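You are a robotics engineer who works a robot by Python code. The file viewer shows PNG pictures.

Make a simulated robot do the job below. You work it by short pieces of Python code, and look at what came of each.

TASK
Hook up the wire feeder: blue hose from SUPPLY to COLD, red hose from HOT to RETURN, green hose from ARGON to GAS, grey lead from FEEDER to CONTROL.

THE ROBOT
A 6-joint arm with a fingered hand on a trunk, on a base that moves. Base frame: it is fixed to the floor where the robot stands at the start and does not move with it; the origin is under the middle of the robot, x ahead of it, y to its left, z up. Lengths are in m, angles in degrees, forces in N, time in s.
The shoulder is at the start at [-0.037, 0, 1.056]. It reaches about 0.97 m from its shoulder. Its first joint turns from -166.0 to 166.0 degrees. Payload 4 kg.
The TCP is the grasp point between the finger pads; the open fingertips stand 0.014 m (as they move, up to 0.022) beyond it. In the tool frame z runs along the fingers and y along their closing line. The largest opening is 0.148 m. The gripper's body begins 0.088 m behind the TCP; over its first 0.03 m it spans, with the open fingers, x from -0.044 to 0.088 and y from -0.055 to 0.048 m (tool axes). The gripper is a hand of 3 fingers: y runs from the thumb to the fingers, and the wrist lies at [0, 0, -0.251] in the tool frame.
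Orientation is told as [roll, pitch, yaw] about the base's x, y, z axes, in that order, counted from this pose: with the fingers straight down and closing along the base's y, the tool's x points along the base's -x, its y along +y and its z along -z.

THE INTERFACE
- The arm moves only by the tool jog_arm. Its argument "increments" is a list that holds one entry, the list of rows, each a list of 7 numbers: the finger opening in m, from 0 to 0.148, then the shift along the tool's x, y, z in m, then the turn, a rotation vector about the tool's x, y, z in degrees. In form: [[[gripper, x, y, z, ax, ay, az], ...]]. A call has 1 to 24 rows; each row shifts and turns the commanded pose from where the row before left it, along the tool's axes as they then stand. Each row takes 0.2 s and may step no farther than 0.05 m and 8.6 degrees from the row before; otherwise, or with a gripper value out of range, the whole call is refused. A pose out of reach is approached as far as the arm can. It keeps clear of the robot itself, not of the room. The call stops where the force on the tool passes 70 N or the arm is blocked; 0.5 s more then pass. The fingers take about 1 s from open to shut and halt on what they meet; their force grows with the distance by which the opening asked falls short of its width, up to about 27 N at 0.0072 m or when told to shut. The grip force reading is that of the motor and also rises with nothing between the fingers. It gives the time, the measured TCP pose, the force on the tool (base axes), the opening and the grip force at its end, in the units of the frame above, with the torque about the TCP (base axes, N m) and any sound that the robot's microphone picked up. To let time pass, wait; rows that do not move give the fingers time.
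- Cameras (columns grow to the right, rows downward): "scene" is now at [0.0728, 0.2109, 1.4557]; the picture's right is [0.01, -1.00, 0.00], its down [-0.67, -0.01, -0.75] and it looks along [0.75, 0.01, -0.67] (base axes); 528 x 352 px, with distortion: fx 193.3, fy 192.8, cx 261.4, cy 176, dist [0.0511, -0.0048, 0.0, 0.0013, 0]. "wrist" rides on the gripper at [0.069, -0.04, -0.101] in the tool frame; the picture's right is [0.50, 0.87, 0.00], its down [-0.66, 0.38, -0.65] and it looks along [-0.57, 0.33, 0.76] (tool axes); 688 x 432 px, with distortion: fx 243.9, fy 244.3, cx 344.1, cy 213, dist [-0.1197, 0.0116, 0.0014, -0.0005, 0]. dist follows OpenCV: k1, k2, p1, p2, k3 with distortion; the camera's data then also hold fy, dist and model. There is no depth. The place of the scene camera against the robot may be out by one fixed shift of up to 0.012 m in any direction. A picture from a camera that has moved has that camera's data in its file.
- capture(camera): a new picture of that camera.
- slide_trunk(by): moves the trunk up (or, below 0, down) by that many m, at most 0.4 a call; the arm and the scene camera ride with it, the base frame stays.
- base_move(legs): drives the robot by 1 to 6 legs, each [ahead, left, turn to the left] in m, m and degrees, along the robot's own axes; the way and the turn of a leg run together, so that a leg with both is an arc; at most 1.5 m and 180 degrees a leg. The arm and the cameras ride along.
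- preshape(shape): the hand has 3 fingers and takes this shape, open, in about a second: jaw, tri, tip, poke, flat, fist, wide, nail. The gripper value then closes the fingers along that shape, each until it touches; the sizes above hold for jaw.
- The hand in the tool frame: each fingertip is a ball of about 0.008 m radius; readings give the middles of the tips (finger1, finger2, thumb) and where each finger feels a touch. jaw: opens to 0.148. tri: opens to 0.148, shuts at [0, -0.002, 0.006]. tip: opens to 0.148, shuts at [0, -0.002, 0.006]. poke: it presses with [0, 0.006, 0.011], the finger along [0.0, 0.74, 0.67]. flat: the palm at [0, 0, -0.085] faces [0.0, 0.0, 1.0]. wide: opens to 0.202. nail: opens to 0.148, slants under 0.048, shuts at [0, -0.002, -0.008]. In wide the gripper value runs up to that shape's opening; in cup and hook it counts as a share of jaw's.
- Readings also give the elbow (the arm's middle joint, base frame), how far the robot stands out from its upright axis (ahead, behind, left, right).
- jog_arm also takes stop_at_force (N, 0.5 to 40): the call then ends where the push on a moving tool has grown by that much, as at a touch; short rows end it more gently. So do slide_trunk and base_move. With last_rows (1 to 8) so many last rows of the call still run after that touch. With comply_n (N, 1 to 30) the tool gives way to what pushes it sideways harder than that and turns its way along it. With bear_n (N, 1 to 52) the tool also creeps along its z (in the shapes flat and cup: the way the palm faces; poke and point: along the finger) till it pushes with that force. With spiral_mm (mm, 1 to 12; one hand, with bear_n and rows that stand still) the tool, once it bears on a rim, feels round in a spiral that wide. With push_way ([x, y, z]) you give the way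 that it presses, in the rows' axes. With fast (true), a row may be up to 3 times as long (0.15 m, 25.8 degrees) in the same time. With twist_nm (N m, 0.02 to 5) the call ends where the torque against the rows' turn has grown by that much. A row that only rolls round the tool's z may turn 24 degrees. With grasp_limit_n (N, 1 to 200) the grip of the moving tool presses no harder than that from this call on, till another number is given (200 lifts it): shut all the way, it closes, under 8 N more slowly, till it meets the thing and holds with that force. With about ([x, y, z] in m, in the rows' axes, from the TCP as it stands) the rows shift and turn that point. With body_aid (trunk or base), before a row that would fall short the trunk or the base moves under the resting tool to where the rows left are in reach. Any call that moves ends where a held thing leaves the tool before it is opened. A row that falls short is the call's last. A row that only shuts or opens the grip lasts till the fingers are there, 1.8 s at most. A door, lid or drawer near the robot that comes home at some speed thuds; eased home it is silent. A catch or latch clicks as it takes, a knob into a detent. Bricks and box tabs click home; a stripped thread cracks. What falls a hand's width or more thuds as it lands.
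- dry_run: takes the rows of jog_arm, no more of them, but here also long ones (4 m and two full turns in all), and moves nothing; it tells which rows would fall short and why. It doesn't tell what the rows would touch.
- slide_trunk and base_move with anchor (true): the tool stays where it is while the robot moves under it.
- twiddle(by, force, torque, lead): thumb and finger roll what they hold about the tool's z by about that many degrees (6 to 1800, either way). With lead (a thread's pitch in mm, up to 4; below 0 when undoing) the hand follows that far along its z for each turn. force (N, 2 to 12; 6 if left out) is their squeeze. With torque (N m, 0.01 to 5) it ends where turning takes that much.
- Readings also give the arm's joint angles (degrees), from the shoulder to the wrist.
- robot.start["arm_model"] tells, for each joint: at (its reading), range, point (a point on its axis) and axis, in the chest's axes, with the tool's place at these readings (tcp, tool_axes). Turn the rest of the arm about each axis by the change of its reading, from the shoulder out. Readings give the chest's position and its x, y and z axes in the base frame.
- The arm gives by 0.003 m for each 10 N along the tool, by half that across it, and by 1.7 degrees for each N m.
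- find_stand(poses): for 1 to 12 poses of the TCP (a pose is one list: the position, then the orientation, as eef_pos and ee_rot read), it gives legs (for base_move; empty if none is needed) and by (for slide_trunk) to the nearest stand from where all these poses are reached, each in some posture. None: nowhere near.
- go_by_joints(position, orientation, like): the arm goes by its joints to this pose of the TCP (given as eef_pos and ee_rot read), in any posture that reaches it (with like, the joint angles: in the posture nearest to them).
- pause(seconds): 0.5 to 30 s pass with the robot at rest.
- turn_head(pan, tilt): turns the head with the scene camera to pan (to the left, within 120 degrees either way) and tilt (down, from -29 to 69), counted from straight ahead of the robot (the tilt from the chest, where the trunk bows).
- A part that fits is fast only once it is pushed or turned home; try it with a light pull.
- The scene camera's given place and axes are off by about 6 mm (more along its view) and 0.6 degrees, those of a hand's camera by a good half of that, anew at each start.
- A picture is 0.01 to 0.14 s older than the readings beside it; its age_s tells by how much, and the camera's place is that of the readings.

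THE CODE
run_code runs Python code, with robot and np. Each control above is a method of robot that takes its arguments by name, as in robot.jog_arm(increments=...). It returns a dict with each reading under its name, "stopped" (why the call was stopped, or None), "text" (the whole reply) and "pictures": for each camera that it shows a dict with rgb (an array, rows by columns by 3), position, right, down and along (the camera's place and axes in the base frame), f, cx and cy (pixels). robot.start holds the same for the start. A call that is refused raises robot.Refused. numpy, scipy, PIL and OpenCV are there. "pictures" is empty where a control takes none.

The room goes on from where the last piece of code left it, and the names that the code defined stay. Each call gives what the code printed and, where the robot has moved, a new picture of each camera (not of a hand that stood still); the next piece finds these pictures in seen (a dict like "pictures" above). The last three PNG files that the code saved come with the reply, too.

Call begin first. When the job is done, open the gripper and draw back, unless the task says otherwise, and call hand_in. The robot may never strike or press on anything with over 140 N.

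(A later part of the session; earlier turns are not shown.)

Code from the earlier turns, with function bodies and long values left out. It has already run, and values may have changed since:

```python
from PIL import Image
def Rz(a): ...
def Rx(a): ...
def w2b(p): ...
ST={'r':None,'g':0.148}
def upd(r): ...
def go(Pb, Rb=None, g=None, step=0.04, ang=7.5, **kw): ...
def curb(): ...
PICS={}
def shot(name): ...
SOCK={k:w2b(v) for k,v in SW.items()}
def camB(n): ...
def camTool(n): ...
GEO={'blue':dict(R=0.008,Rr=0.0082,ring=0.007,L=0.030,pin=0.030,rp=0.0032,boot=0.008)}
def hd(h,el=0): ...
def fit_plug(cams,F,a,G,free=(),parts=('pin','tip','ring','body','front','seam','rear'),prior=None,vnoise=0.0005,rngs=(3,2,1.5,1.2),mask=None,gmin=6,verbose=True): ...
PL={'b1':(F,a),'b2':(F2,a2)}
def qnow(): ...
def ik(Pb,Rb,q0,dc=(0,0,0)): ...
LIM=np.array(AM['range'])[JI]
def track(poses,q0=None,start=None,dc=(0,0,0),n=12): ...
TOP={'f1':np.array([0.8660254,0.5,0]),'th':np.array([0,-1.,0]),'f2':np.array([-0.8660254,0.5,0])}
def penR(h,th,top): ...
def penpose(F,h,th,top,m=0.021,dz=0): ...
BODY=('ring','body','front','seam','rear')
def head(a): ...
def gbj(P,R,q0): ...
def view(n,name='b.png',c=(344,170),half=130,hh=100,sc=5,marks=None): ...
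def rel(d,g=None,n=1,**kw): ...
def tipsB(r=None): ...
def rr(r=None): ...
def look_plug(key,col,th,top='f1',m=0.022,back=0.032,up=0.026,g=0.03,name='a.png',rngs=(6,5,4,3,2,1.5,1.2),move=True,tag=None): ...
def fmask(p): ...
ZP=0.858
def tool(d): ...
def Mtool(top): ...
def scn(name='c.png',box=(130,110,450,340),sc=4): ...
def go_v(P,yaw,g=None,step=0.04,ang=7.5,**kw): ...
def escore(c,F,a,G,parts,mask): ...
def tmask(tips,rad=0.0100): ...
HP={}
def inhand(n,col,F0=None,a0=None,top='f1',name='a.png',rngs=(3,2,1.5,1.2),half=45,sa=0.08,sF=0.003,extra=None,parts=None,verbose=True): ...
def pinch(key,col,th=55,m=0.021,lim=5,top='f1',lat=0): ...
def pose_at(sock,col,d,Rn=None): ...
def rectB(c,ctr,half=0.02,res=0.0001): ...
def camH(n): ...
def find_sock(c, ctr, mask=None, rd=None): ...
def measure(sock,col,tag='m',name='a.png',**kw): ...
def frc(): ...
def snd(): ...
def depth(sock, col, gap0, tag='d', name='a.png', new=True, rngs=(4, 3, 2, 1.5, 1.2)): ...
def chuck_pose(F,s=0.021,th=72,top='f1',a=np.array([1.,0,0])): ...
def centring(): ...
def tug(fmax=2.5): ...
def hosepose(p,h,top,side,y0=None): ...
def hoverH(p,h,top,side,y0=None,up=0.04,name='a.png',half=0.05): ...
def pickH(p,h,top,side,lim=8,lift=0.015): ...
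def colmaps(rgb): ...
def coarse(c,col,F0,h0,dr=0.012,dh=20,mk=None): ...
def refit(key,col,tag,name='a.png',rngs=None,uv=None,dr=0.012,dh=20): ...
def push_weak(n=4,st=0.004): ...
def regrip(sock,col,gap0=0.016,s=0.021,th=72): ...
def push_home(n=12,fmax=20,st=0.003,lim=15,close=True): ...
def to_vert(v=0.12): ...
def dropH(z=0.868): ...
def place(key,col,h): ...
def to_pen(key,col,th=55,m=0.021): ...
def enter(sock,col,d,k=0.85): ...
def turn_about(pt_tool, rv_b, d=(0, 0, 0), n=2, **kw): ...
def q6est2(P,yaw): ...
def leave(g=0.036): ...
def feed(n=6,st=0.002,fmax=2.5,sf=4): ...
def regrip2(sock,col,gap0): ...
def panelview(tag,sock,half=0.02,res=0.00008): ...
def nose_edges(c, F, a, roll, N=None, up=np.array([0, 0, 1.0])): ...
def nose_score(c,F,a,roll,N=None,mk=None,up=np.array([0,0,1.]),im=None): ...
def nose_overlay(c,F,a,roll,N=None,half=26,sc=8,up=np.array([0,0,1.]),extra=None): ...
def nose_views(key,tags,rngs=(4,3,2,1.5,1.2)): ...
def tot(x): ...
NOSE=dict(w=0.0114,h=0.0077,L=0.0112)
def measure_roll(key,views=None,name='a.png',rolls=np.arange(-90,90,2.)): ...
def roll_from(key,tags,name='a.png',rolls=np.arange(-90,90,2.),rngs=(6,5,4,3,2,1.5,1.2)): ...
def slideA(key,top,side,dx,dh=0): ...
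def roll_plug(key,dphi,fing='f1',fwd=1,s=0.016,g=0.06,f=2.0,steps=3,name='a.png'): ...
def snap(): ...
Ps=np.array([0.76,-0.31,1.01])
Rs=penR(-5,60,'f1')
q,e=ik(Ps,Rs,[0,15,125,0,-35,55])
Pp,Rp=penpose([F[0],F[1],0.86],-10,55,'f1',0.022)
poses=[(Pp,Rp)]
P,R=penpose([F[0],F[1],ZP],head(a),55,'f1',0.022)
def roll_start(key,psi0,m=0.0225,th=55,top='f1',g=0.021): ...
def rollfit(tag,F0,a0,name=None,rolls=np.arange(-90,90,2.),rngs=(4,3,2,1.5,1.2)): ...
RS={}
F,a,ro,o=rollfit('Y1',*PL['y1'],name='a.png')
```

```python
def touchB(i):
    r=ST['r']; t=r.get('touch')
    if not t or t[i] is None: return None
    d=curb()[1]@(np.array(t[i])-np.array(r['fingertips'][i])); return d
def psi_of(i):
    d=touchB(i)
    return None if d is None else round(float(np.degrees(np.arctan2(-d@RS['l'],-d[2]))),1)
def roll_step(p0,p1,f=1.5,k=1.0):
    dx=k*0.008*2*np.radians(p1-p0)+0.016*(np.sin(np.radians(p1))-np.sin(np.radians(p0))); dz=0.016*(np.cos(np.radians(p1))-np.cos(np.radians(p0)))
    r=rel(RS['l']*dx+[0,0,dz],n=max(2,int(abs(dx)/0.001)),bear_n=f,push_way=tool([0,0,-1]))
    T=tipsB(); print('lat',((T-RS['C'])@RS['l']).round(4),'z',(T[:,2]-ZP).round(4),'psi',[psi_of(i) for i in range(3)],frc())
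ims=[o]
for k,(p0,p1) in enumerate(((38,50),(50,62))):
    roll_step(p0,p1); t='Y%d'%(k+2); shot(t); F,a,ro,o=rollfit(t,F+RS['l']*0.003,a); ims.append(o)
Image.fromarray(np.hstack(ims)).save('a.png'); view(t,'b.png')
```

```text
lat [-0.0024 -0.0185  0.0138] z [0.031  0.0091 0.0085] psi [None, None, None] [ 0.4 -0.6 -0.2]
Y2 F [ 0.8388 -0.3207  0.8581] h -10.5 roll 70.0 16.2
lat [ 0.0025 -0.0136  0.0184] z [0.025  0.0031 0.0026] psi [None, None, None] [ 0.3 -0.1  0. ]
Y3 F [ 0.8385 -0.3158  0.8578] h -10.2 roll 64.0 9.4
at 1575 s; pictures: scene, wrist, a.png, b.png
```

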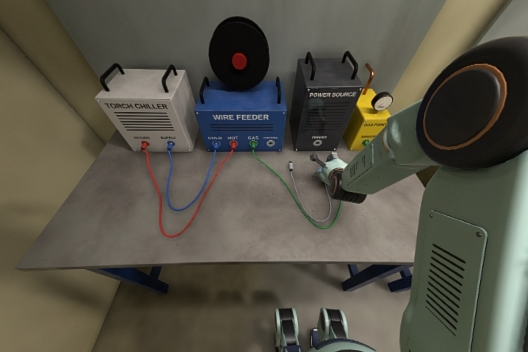

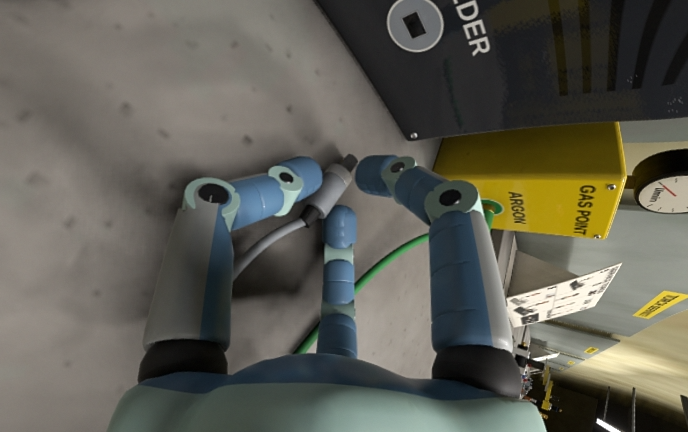

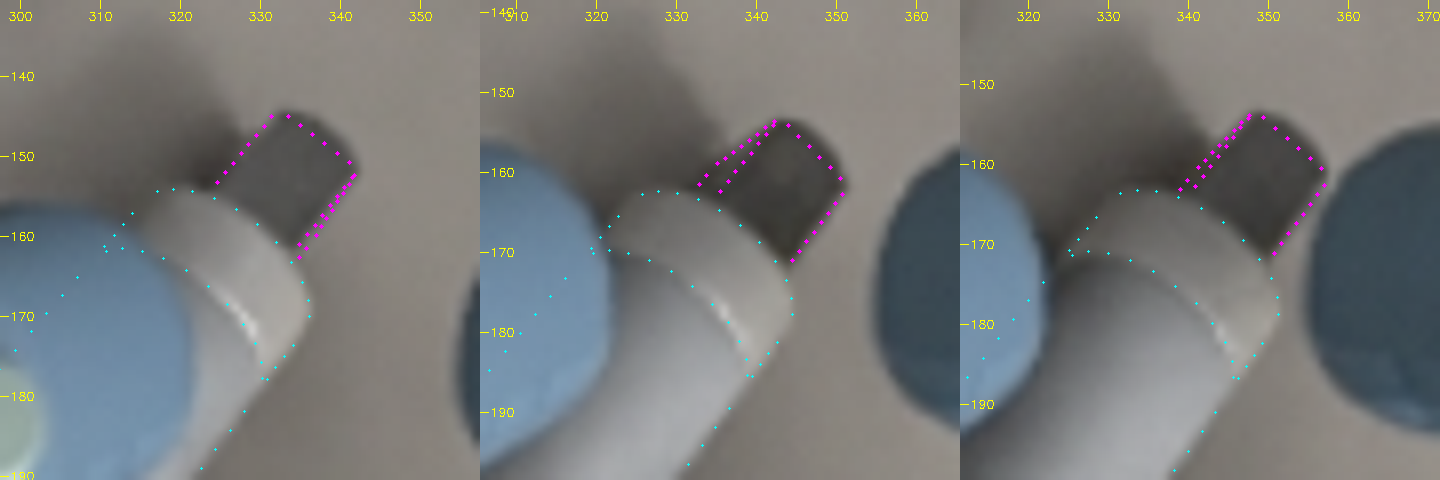

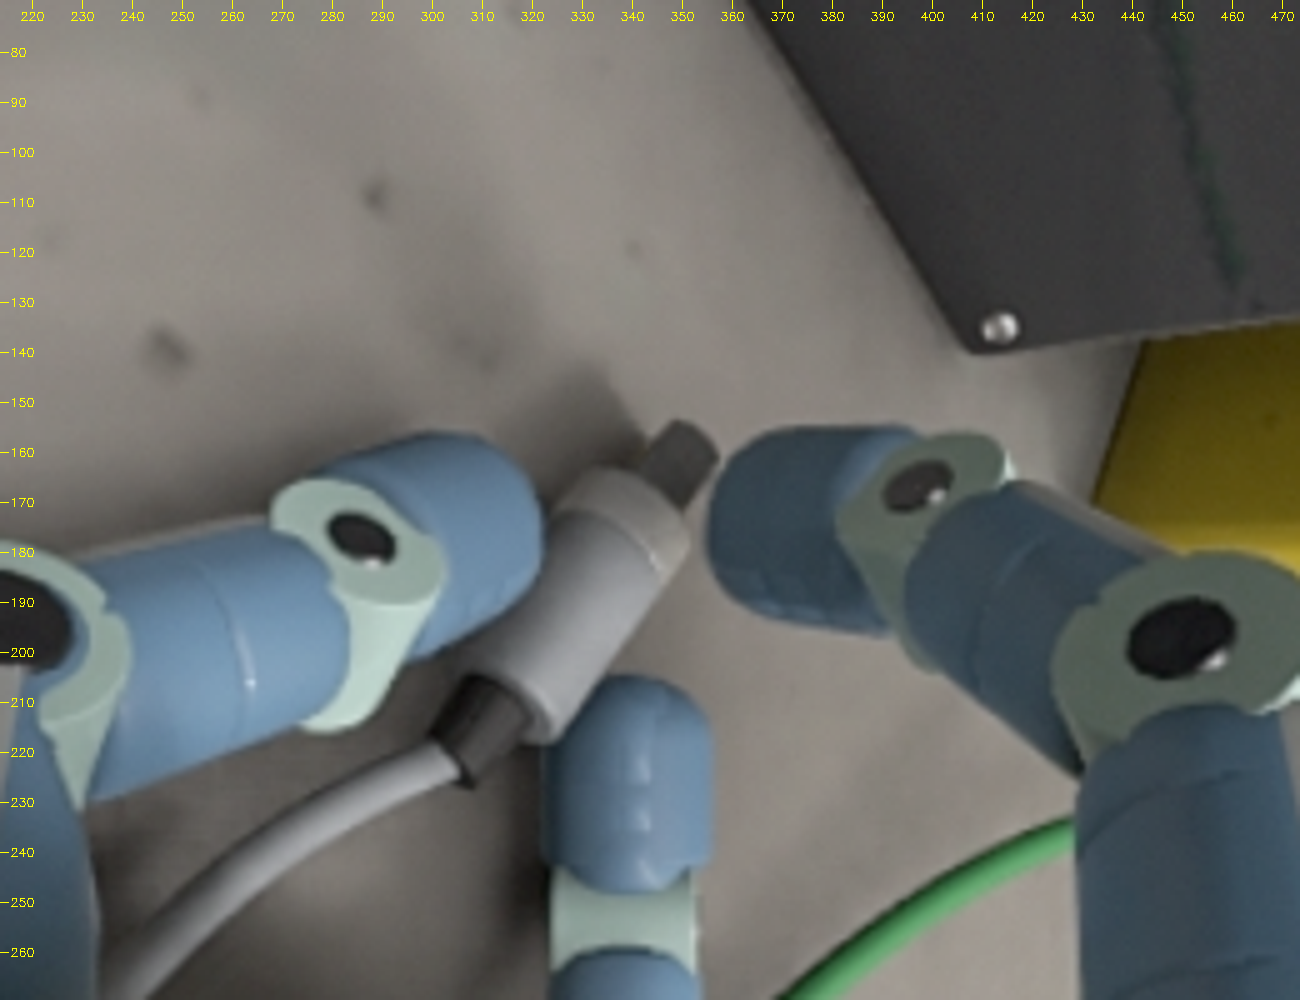

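```python
r=rel([0,0,0.012],g=0.026,n=4); r=rel([0,0,0.012],n=2)
PL['y1']=(F,a); look_plug('y1','grey',55,m=0.022,tag='Y0')
roll_start('y1',-2,g=0.0175) if False else None
def roll_start(key,psi0,sg=1,m=0.0225,th=55,top='f1',g=0.021,sf=2.0):
    F,a=PL[key]; h=head(a); l=hd(h+90)
    P,R=penpose([F[0],F[1],ZP],h,th,top,m=m)
    r=go(P+[0,0,0.028],R,g=g,step=0.02); r=upd(robot.pause(seconds=0.8)); print('bias',w2b(r['mean force']).round(2))
    T=tipsB(); C=np.array([F[0],F[1],ZP])-m*hd(h); lat=(T-C)@l; i=int(np.argmax(sg*lat)); print('tips lat',lat.round(4),'z',(T[:,2]-ZP).round(4),'along',((T-C)@hd(h)).round(4))
    x0=0.016*np.sin(np.radians(psi0)); z0=0.016*np.cos(np.radians(psi0))
    r=rel(l*(x0-lat[i])+[0,0,ZP+z0+0.004-T[i,2]],n=3,stop_at_force=2)
    RS.update(C=C,l=l,h=h,i=i,psi0=psi0,psi=psi0,key=key)
    r=rel([0,0,-0.009],n=9,stop_at_force=sf); r=upd(robot.pause(seconds=0.5)); T=tipsB(); print('touch lat',((T-C)@l).round(4),'z',(T[:,2]-ZP).round(4),rr(),w2b(r['mean force']).round(2),psi_of(i))
roll_start('y1',-2,g=0.0175); shot('Y1'); F,a,ro,o=rollfit('Y1',*PL['y1'],name='a.png'); view('Y1','b.png')
```

```text
y1 F [ 0.8393 -0.3161  0.858 ] head -10.5 score 22.1
bias [-0.07 -0.23 -0.11]
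tips lat [ 0.0007 -0.0125  0.015 ] z [0.0483 0.0287 0.028 ] along [ 0.0138 -0.0001 -0.0003]
STOP stopped in row 7: the force on the tool changed by as much as was asked; the commanded pose now lies on the row's line, as far along as the tool got
touch lat [-0.0159 -0.0291 -0.0019] z [0.0342 0.0146 0.0149] r [0.0156 0.0156 0.0163] z [0.0061 0.0061 0.0059] gap 0.0175 gf 0.0 t 1583.8 touch [None, None, [-0.0041, -0.019, 0.0123]] [ 0.7  -0.27  2.57] -1.5
Y1 F [ 0.8389 -0.3152  0.858 ] h -11.3 roll 56.0 8.7
at 1585 s; pictures: scene, wrist, a.png, b.png
```

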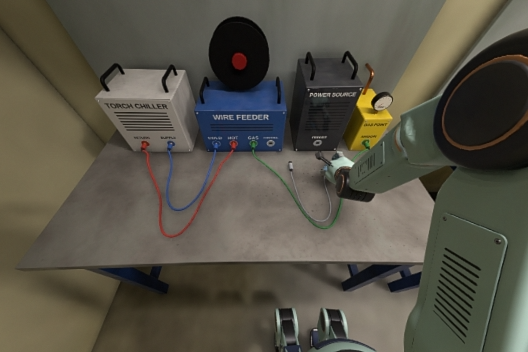

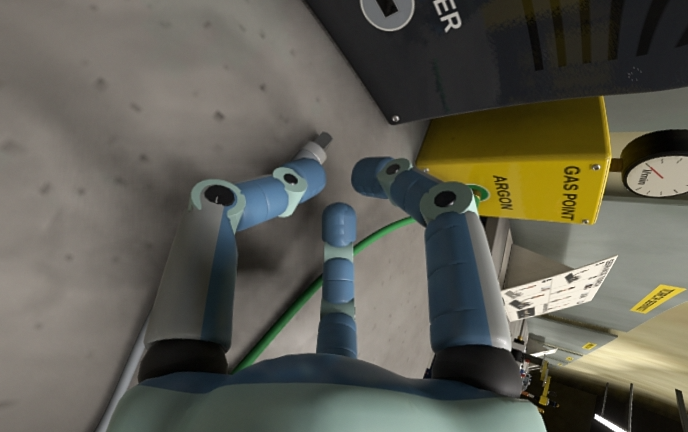

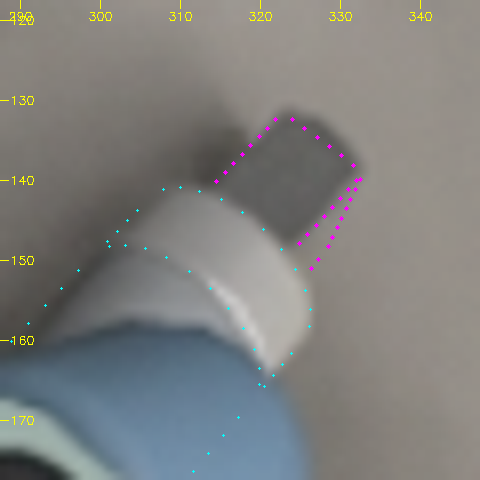

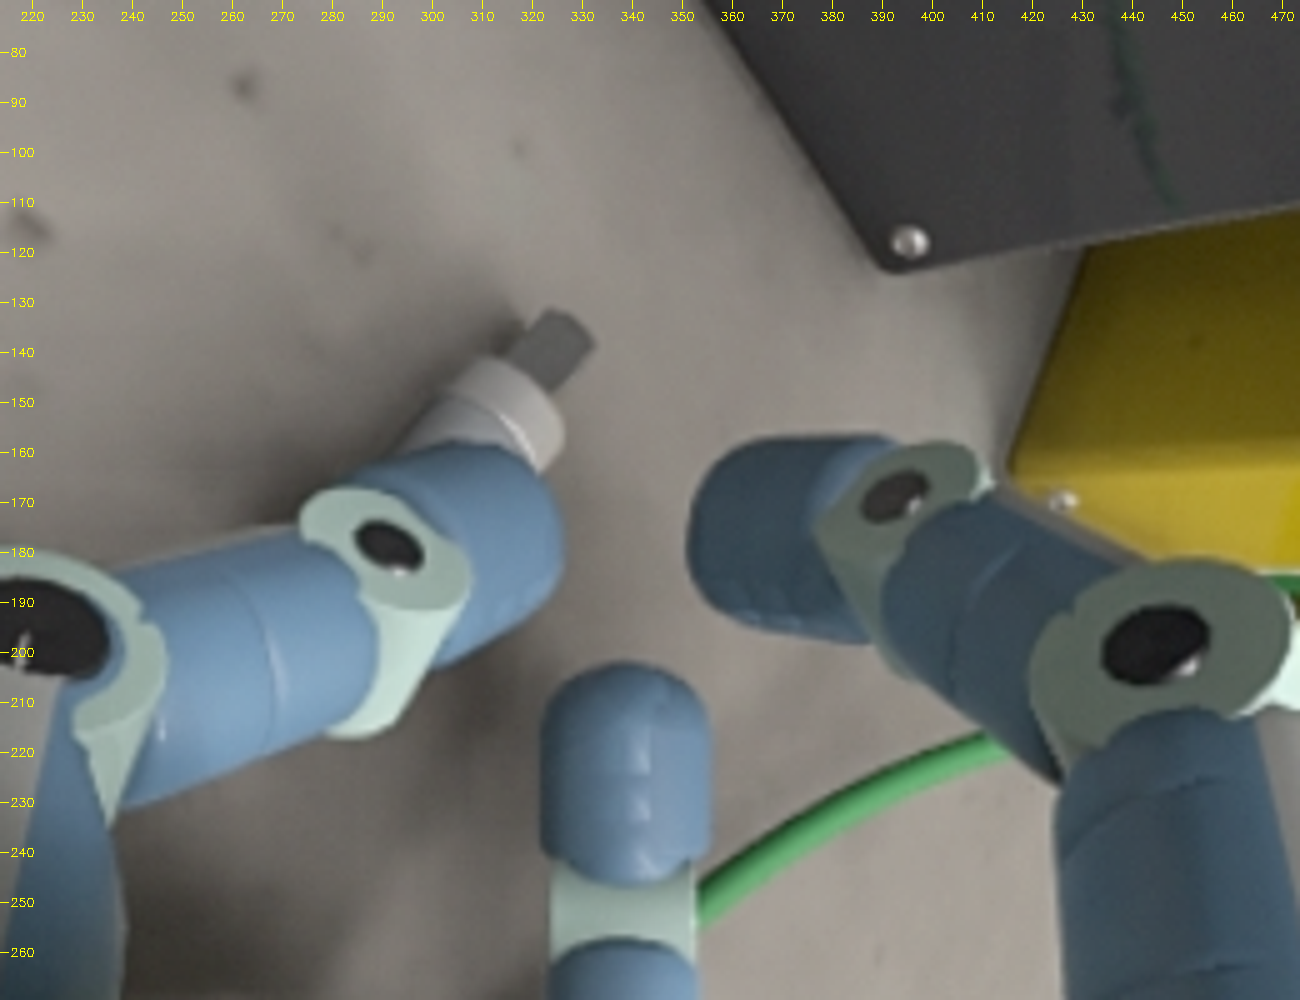

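```python
ims=[o]
for k,(p0,p1) in enumerate(((-3,12),(12,26),(26,38))):
    roll_step(p0,p1,f=2.5); t='Y%d'%(k+2); shot(t); F,a,ro,o=rollfit(t,F+RS['l']*0.004,a); ims.append(o)
Image.fromarray(np.hstack(ims)).save('a.png'); view(t,'b.png')
```

```text
lat [-0.0084 -0.0216  0.0071] z [0.0359 0.0163 0.0164] psi [None, None, 10.9] [0.7 0.3 2.6]
Y2 F [ 0.8397 -0.3115  0.858 ] h -10.6 roll 26.0 8.9
lat [-0.0002 -0.0134  0.0138] z [0.0316 0.012  0.0127] psi [None, None, None] [-0.3 -0.   1.2]
Y3 F [ 0.8393 -0.3156  0.8582] h -9.5 roll 70.0 14.3
lat [ 0.0045 -0.0087  0.0185] z [0.0261 0.0065 0.0073] psi [None, None, None] [0.3 0.  1. ]
Y4 F [ 0.8412 -0.3105  0.8581] h -7.9 roll 74.0 10.1
at 1592 s; pictures: scene, wrist, a.png, b.png
```

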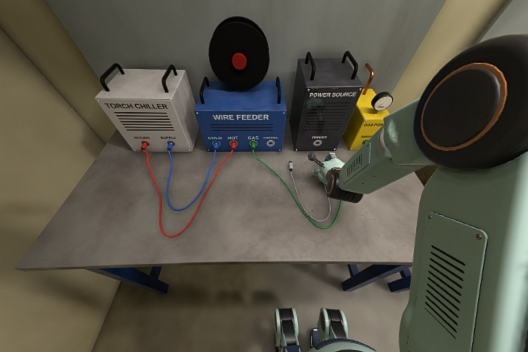

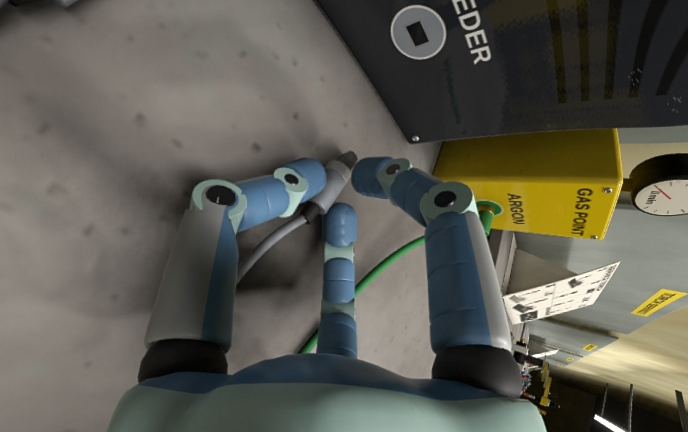

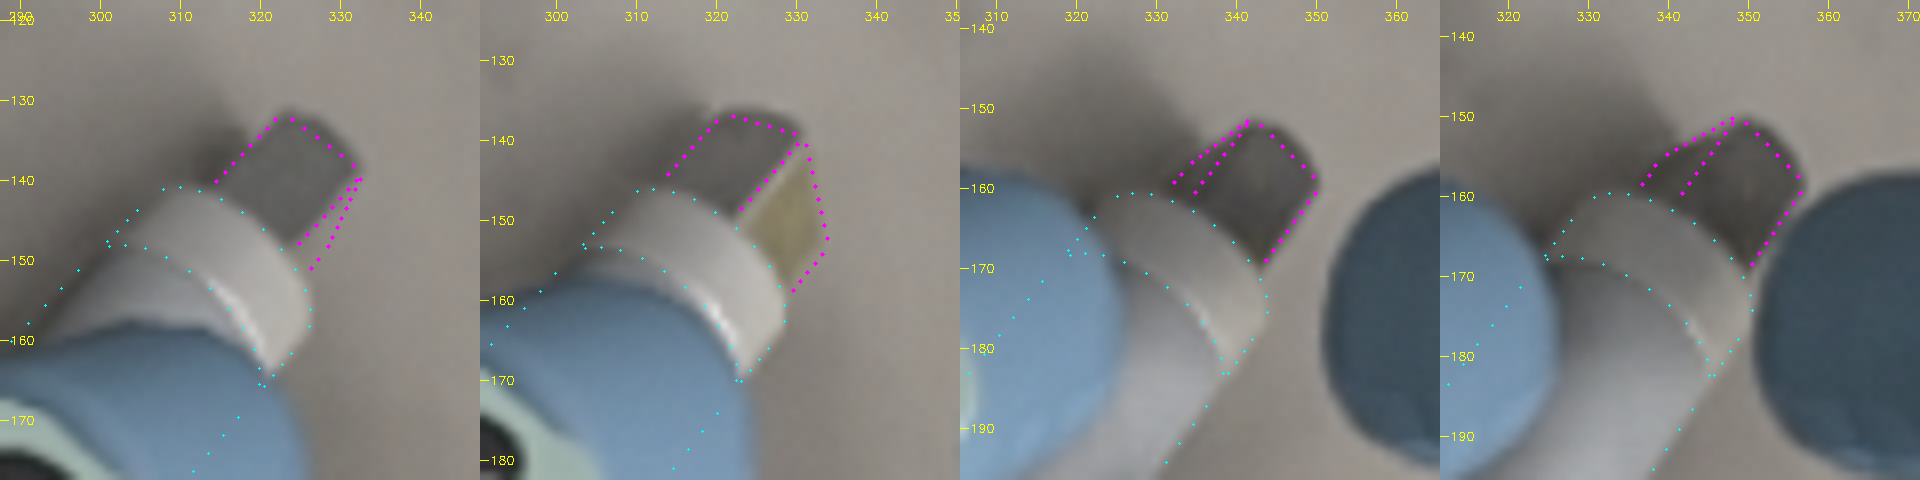

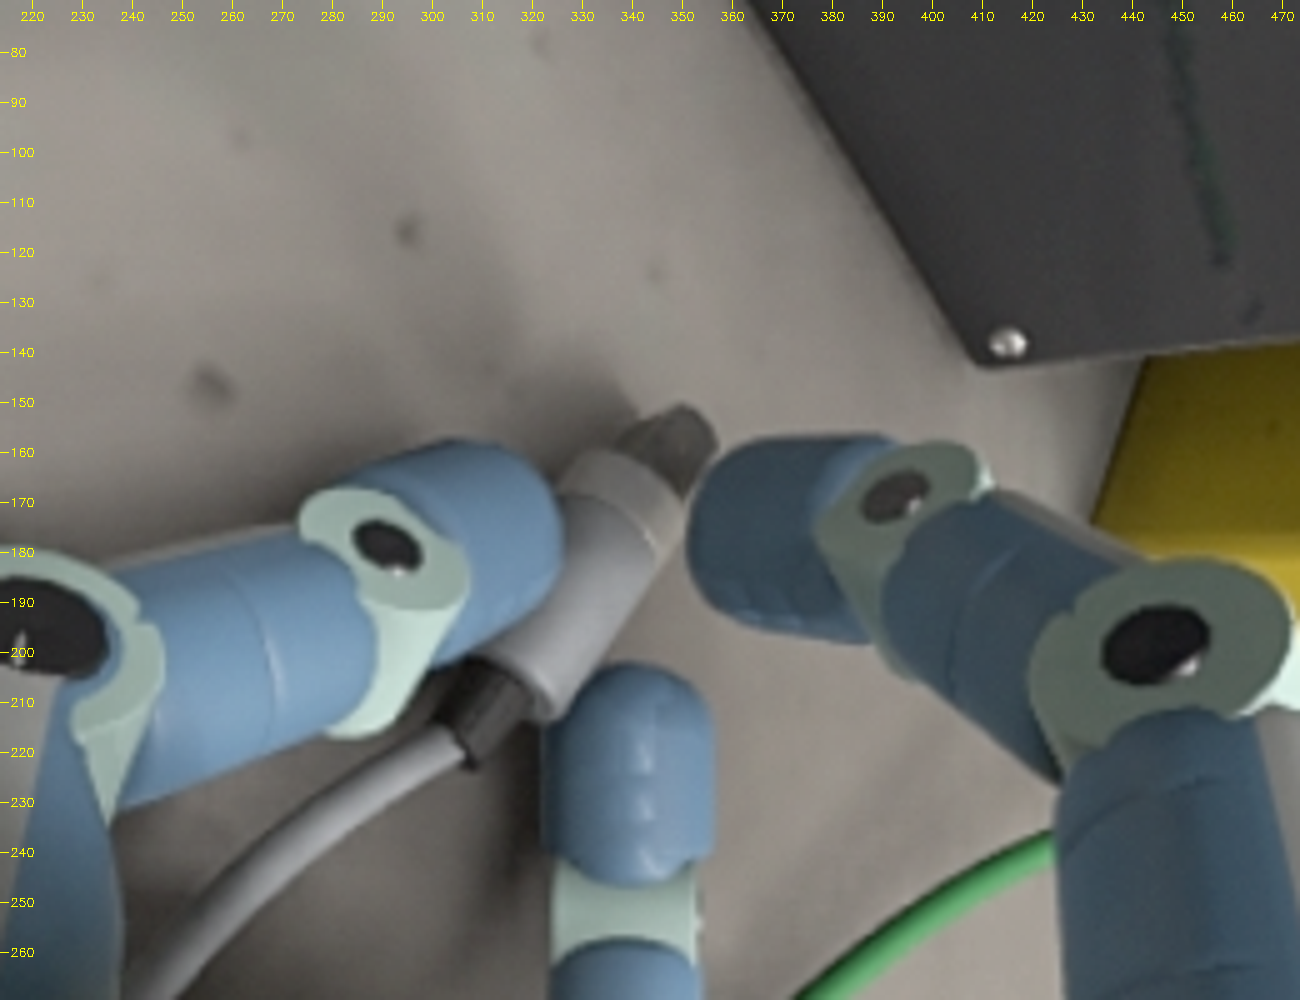

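```python
r=rel([0,0,0.012],g=0.026,n=4); r=rel([0,0,0.012],n=2)
PL['y1']=(F,a); look_plug('y1','grey',55,m=0.022,tag='Y0'); rollfit('Y0',*PL['y1'],name='b.png')
print(LIM, qnow())
F,a=PL['y1']
for top,q6 in (('f1',58),('th',178),('th',-62),('f2',178),('f2',-62)):
    Pp,Rp=penpose([F[0],F[1],0.86],head(a),55,top,0.022)
    q,e=ik(Pp,Rp,[3,26,126,8,-38,q6]); print(top,q.round(),e)
    if top=='f2' or abs(q[5]-q6)>40: continue
    poses=[]
    for ro in (0,-35,-70):
        Rn=Rx(ro)@penR(0,55,top); poses.append((SOCK['FEEDER']-[0.035,0,0]-Rn@Mtool(top),Rn))
    track(poses,q0=q,start=(Pp,Rp))
```

```text
y1 F [ 0.8401 -0.3094  0.858 ] head -9.0 score 21.3
Y0 F [ 0.8401 -0.3095  0.8579] h -8.9 roll 66.0 13.1
[[-164.  164.]
 [ -84.  118.]
 [   2.  147.]
 [-164.  164.]
 [-115.  115.]
 [-172.  172.]] [  2.2  20.6 132.5   6.7 -38.5  57.8]
f1 [  2.  27. 126.   8. -38.  58.] 1.5815867007517619e-07
q [  3.  26. 115.  -8. -26.  65.] margin [161.  92.  22. 156.  78. 107.] min|q5| 26 err 0.0 elbow [ 0.47 -0.27  1.34] wrist [ 0.68 -0.28  1.05]
q [ -8.  30. 114.  42. -41.  -1.] margin [156.  88.  32. 122.  74. 114.] min|q5| 26 err 0.0 elbow [ 0.49 -0.23  1.32] wrist [ 0.68 -0.2   1.02]
q [-15.  41. 110.  52. -68. -31.] margin [149.  77.  33. 112.  47. 141.] min|q5| 43 err 0.0 elbow [ 0.53 -0.19  1.26] wrist [ 0.68 -0.14  0.95]
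th [  2.  26. 126.   8. -38. 178.] 1.5469707644554437e-07
q [  3.  26. 115.  -8. -26. 185.] margin [161.  92.  22. 156.  78. -13.] min|q5| 26 err 0.0 elbow [ 0.47 -0.27  1.34] wrist [ 0.68 -0.28  1.05]
q [ -8.  30. 114.  42. -41. 119.] margin [156.  88.  32. 122.  74.  -6.] min|q5| 26 err 0.0 elbow [ 0.49 -0.23  1.32] wrist [ 0.68 -0.2   1.03]
q [-15.  41. 110.  52. -68.  89.] margin [149.  77.  33. 112.  47.  57.] min|q5| 43 err 0.0 elbow [ 0.53 -0.19  1.26] wrist [ 0.68 -0.14  0.95]
th [   2.   26.  126.    8.  -38. -182.] 3.0861614109518785e-13
f2 [  2.  27. 126.   8. -38. 298.] 8.422718683673507e-13
f2 [  2.  27. 126.   8. -38. -62.] 1.5660034825563026e-07
at 1595 s; pictures: scene, wrist, a.png, b.png
```

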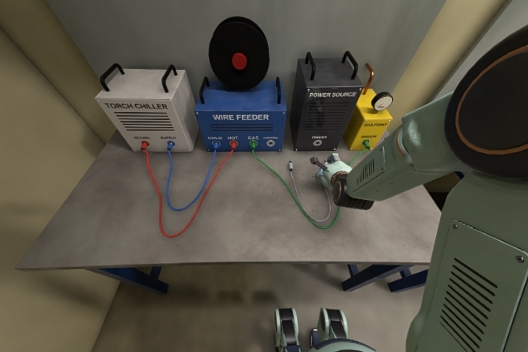

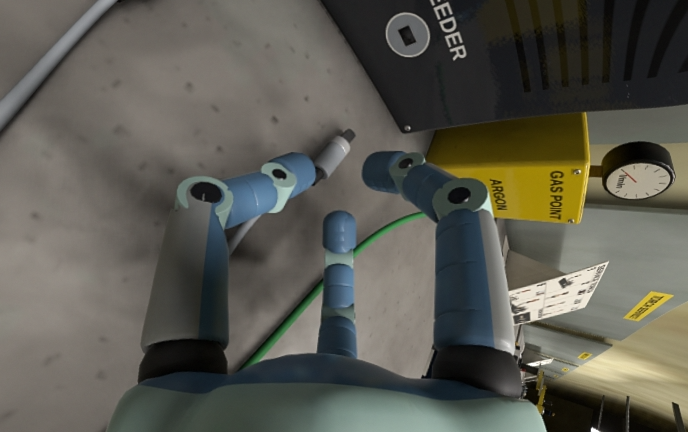

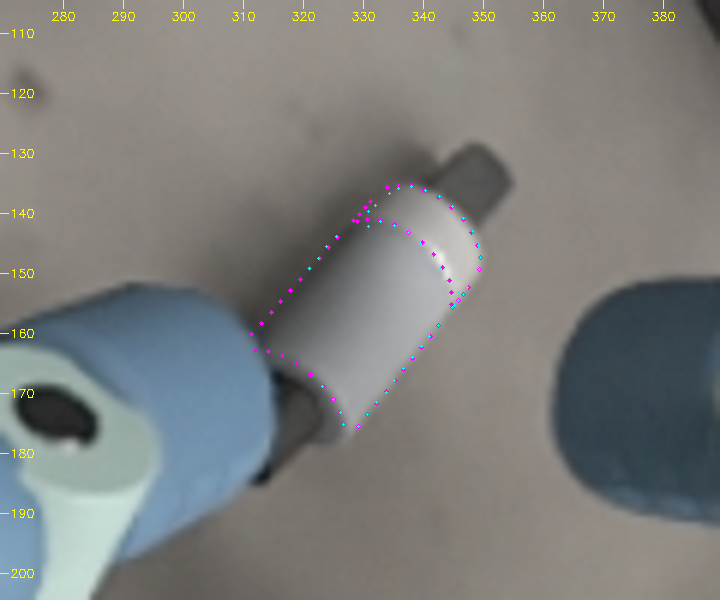

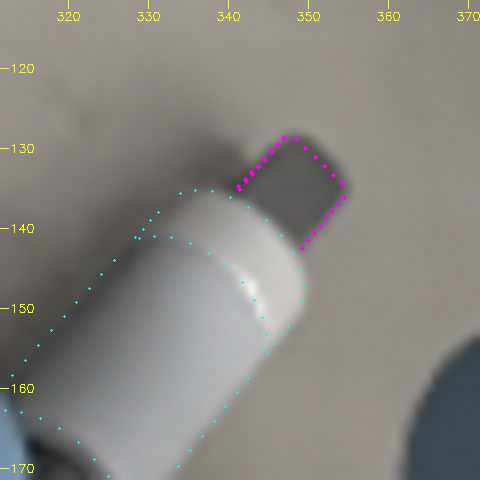

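```python
for h in (-20,-25,-30,-35):
    Pp,Rp=penpose([0.835,-0.315,0.86],h,55,'th',0.022); print(h,ik(Pp,Rp,[3,26,126,8,-38,170])[0].round())
ok=pinch('y1','grey',m=0.0225); print(ok)
```

```text
-20 [ -3.  27. 125.  30. -39. 169.]
-25 [ -6.  28. 124.  41. -40. 164.]
-30 [ -8.  28. 121.  51. -41. 160.]
-35 [-10.  29. 119.  60. -43. 156.]
r [0.0184 0.0188 0.0178] z [0.0061 0.0064 0.0053] gap 0.0212 gf 0.0 t 1597.0 touch None
STOP stopped in row 7: the force on the tool changed by as much as was asked; the commanded pose now lies on the row's line, as far along as the tool got
[[ 0.8335 -0.3103  0.8809]
 [ 0.8154 -0.3247  0.8588]
 [ 0.8198 -0.2925  0.8591]]
r [0.0184 0.0192 0.0178] z [0.0061 0.006  0.0053] gap 0.0206 gf 0.0 t 1600.2 touch [None, None, [-0.0049, -0.0195, 0.0152]]
r [0.0105 0.016  0.0155] z [0.0029 0.0057 0.0051] gap 0.0175 gf 4.6 t 1602.5 touch [None, [-0.0112, 0.0048, 0.0061], [-0.0045, -0.0122, 0.0093]]
 inhand theta 54.6 yaw -4.7 m 0.0244 lat -0.0021 M above axis 0.0017 tip [0.012  0.0043 0.0353] n 27 score 20.2
r [0.0114 0.0174 0.0162] z [0.0039 0.006  0.0058] gap 0.0156 gf 2.6 t 1604.3 touch [None, [-0.0106, 0.002, 0.0059], [-0.0041, -0.0111, 0.0065]]
 inhand theta 55.0 yaw -4.2 m 0.0246 lat -0.0018 M above axis 0.0019 tip [0.0103 0.0032 0.0367] n 26 score 17.3
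True
at 1604 s; pictures: scene, wrist, b.png, a.png
```

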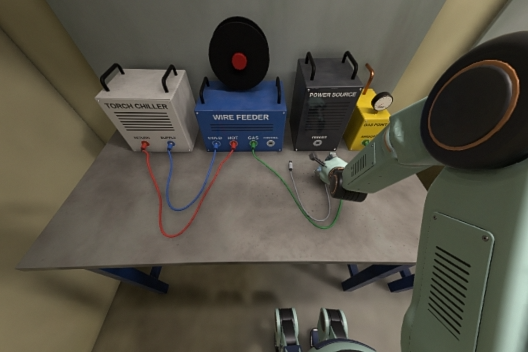

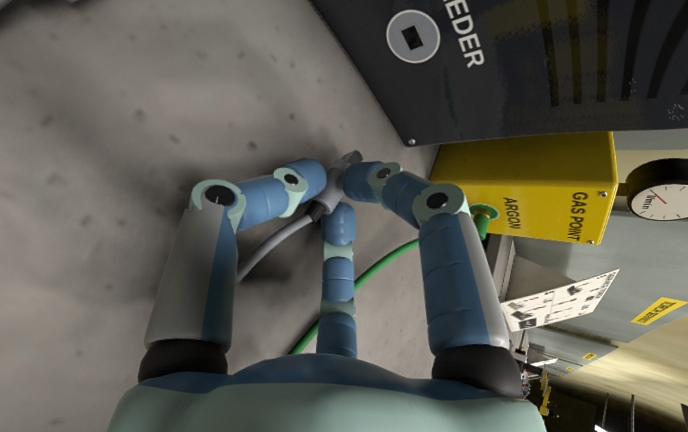

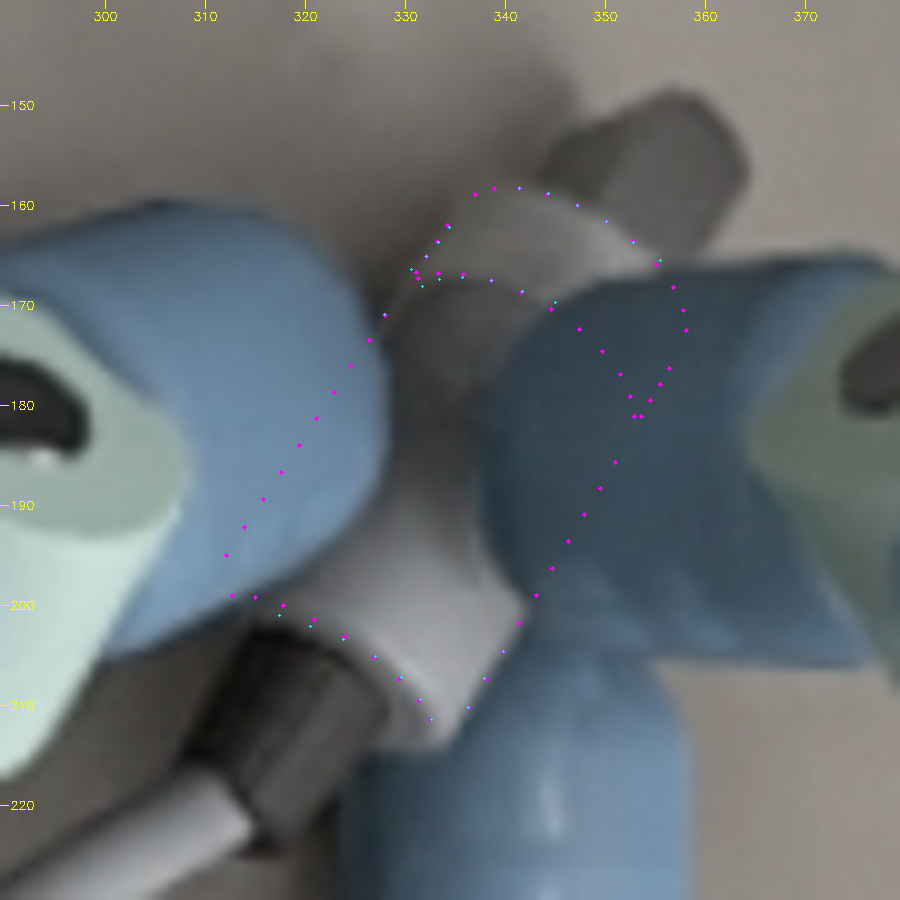

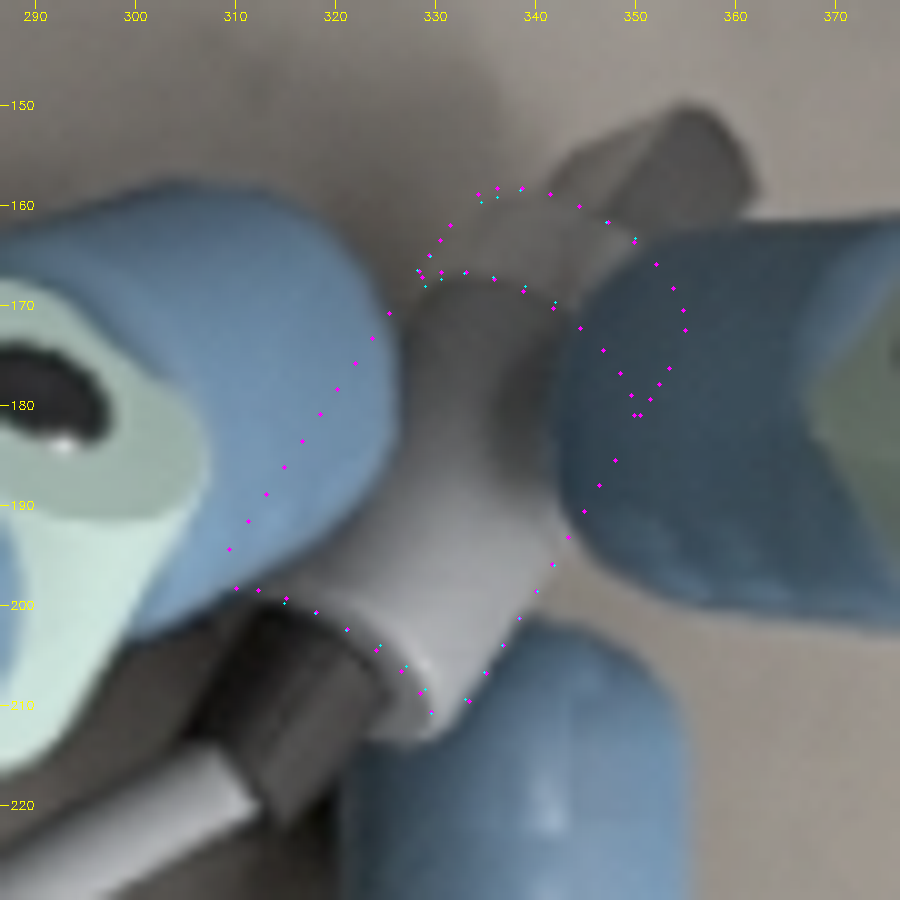

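```python
def hand_up(top,a):
    t=TOP[top]; u=t-(t@a)*a; 
    if np.linalg.norm(u)<0.2: u=-np.array([0,0,1.])
    n=np.cross(a,np.cross(np.array([0,0,1.]),t)); n/=np.linalg.norm(n); return n if n@t>0 else -n
def hroll(tag,top='f1',name='c.png',rolls=np.arange(-90,90,1.)):
    c=camTool(tag); F,a=HP['F'],HP['a']; tm=tmask(PICS[tag]['tips']); up=hand_up(top,a); im=np.log(c['rgb'].astype(float)+15)
    S=np.array([nose_score(c,F,a,ro,NOSE,lambda P:tm(c,P,None),up=up,im=im) for ro in rolls]); ro=rolls[S.argmax()]
    R=curb()[1]; aw=R@a; uw=R@up; z=np.array([0,0,1.]); z=z-(z@aw)*aw; z/=np.linalg.norm(z); lean=np.degrees(np.arctan2(np.cross(z,uw)@aw,z@uw))
    print(' in-hand roll',ro,'score',round(S.max(),1),'lean',round(lean,1),'world roll',round((ro+lean+90)%180-90,1))
    o=nose_overlay(c,F,a,ro,NOSE,half=30,sc=12,up=up)
    if name: Image.fromarray(o).save(name)
    HP.update(roll=ro,lean=lean); return ro
hroll('p1')
P,R=curb(); M=P+R@Mtool('f1'); print(M)
poses=[]
for ro,z in ((0,0.91),(-45,0.94),(-90,0.97)):
    Rn=Rz(-10)@Rx(ro)@penR(0,55,'f1'); poses.append((np.array([0.80,-0.31,z])-Rn@Mtool('f1'),Rn))
track(poses)
```

```text
in-hand roll 87.0 score 6.0 lean -0.1 world roll 86.9
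[ 0.8173 -0.3087  0.8683]
q [  2.  18. 130.  10. -33.  56.] margin [162.  94.  17. 154.  79. 115.] min|q5| 33 err 0.0 elbow [ 0.43 -0.26  1.37] wrist [ 0.6  -0.27  1.06]
q [-13.  22. 125.  60. -54. -14.] margin [151.  96.  17. 104.  61. 124.] min|q5| 33 err 0.0 elbow [ 0.45 -0.22  1.35] wrist [ 0.62 -0.17  1.05]
q [-19.  35. 119.  63. -86. -45.] margin [145.  83.  23. 100.  29. 127.] min|q5| 57 err 0.0 elbow [ 0.51 -0.18  1.29] wrist [ 0.62 -0.12  0.97]
at 1604 s; pictures: c.png
```

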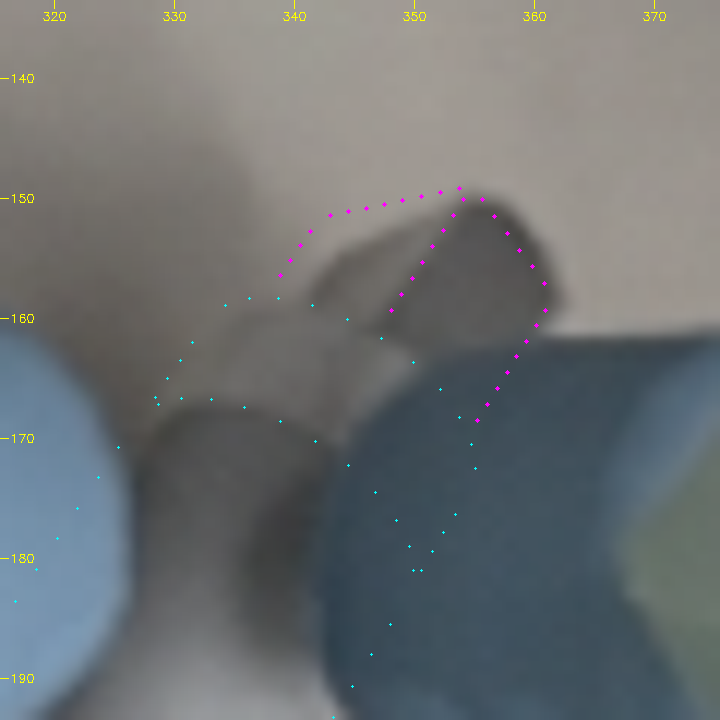

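```python
def hold_pose(M,h,ro,top='f1',th=55):
    Rn=Rz(h)@Rx(ro)@penR(0,th,top); return np.array(M,float)-Rn@Mtool(top),Rn
P,R=hold_pose([0.812,-0.31,0.895],-12,0); r=go(P,R,step=0.008,ang=3); print(rr())
P,R=hold_pose([0.808,-0.315,0.912],-15,-30); r=go(P,R,step=0.008,ang=3); print(rr())
P,R=hold_pose([0.805,-0.32,0.915],-18,-60); r=go(P,R,step=0.008,ang=3,stop_at_force=4); print(rr())
shot('p2'); inhand('p2','grey'); hroll('p2'); scn('b.png',box=(230,110,400,250),sc=7)
```

```text
r [0.0114 0.0174 0.0162] z [0.0039 0.006  0.0058] gap 0.0155 gf 3.0 t 1605.5 touch [None, [-0.0109, 0.002, 0.0054], [-0.0042, -0.0118, 0.0058]]
r [0.0114 0.0171 0.0162] z [0.0039 0.0068 0.0058] gap 0.0154 gf 3.0 t 1608.3 touch [None, [-0.0106, 0.0032, 0.0056], [-0.0044, -0.0113, 0.0061]]
r [0.0114 0.0165 0.0162] z [0.0039 0.0064 0.0058] gap 0.0162 gf 2.8 t 1611.0 touch [None, [-0.0108, 0.0022, 0.0069], [-0.0034, -0.0113, 0.006]]
 inhand theta 50.6 yaw -3.1 m 0.024 lat -0.001 M above axis 0.0017 tip [0.0121 0.0053 0.0348] n 29 score 22.0
 in-hand roll 72.0 score 13.4 lean -60.3 world roll 11.7
at 1612 s; pictures: scene, wrist, a.png, c.png, b.png
```

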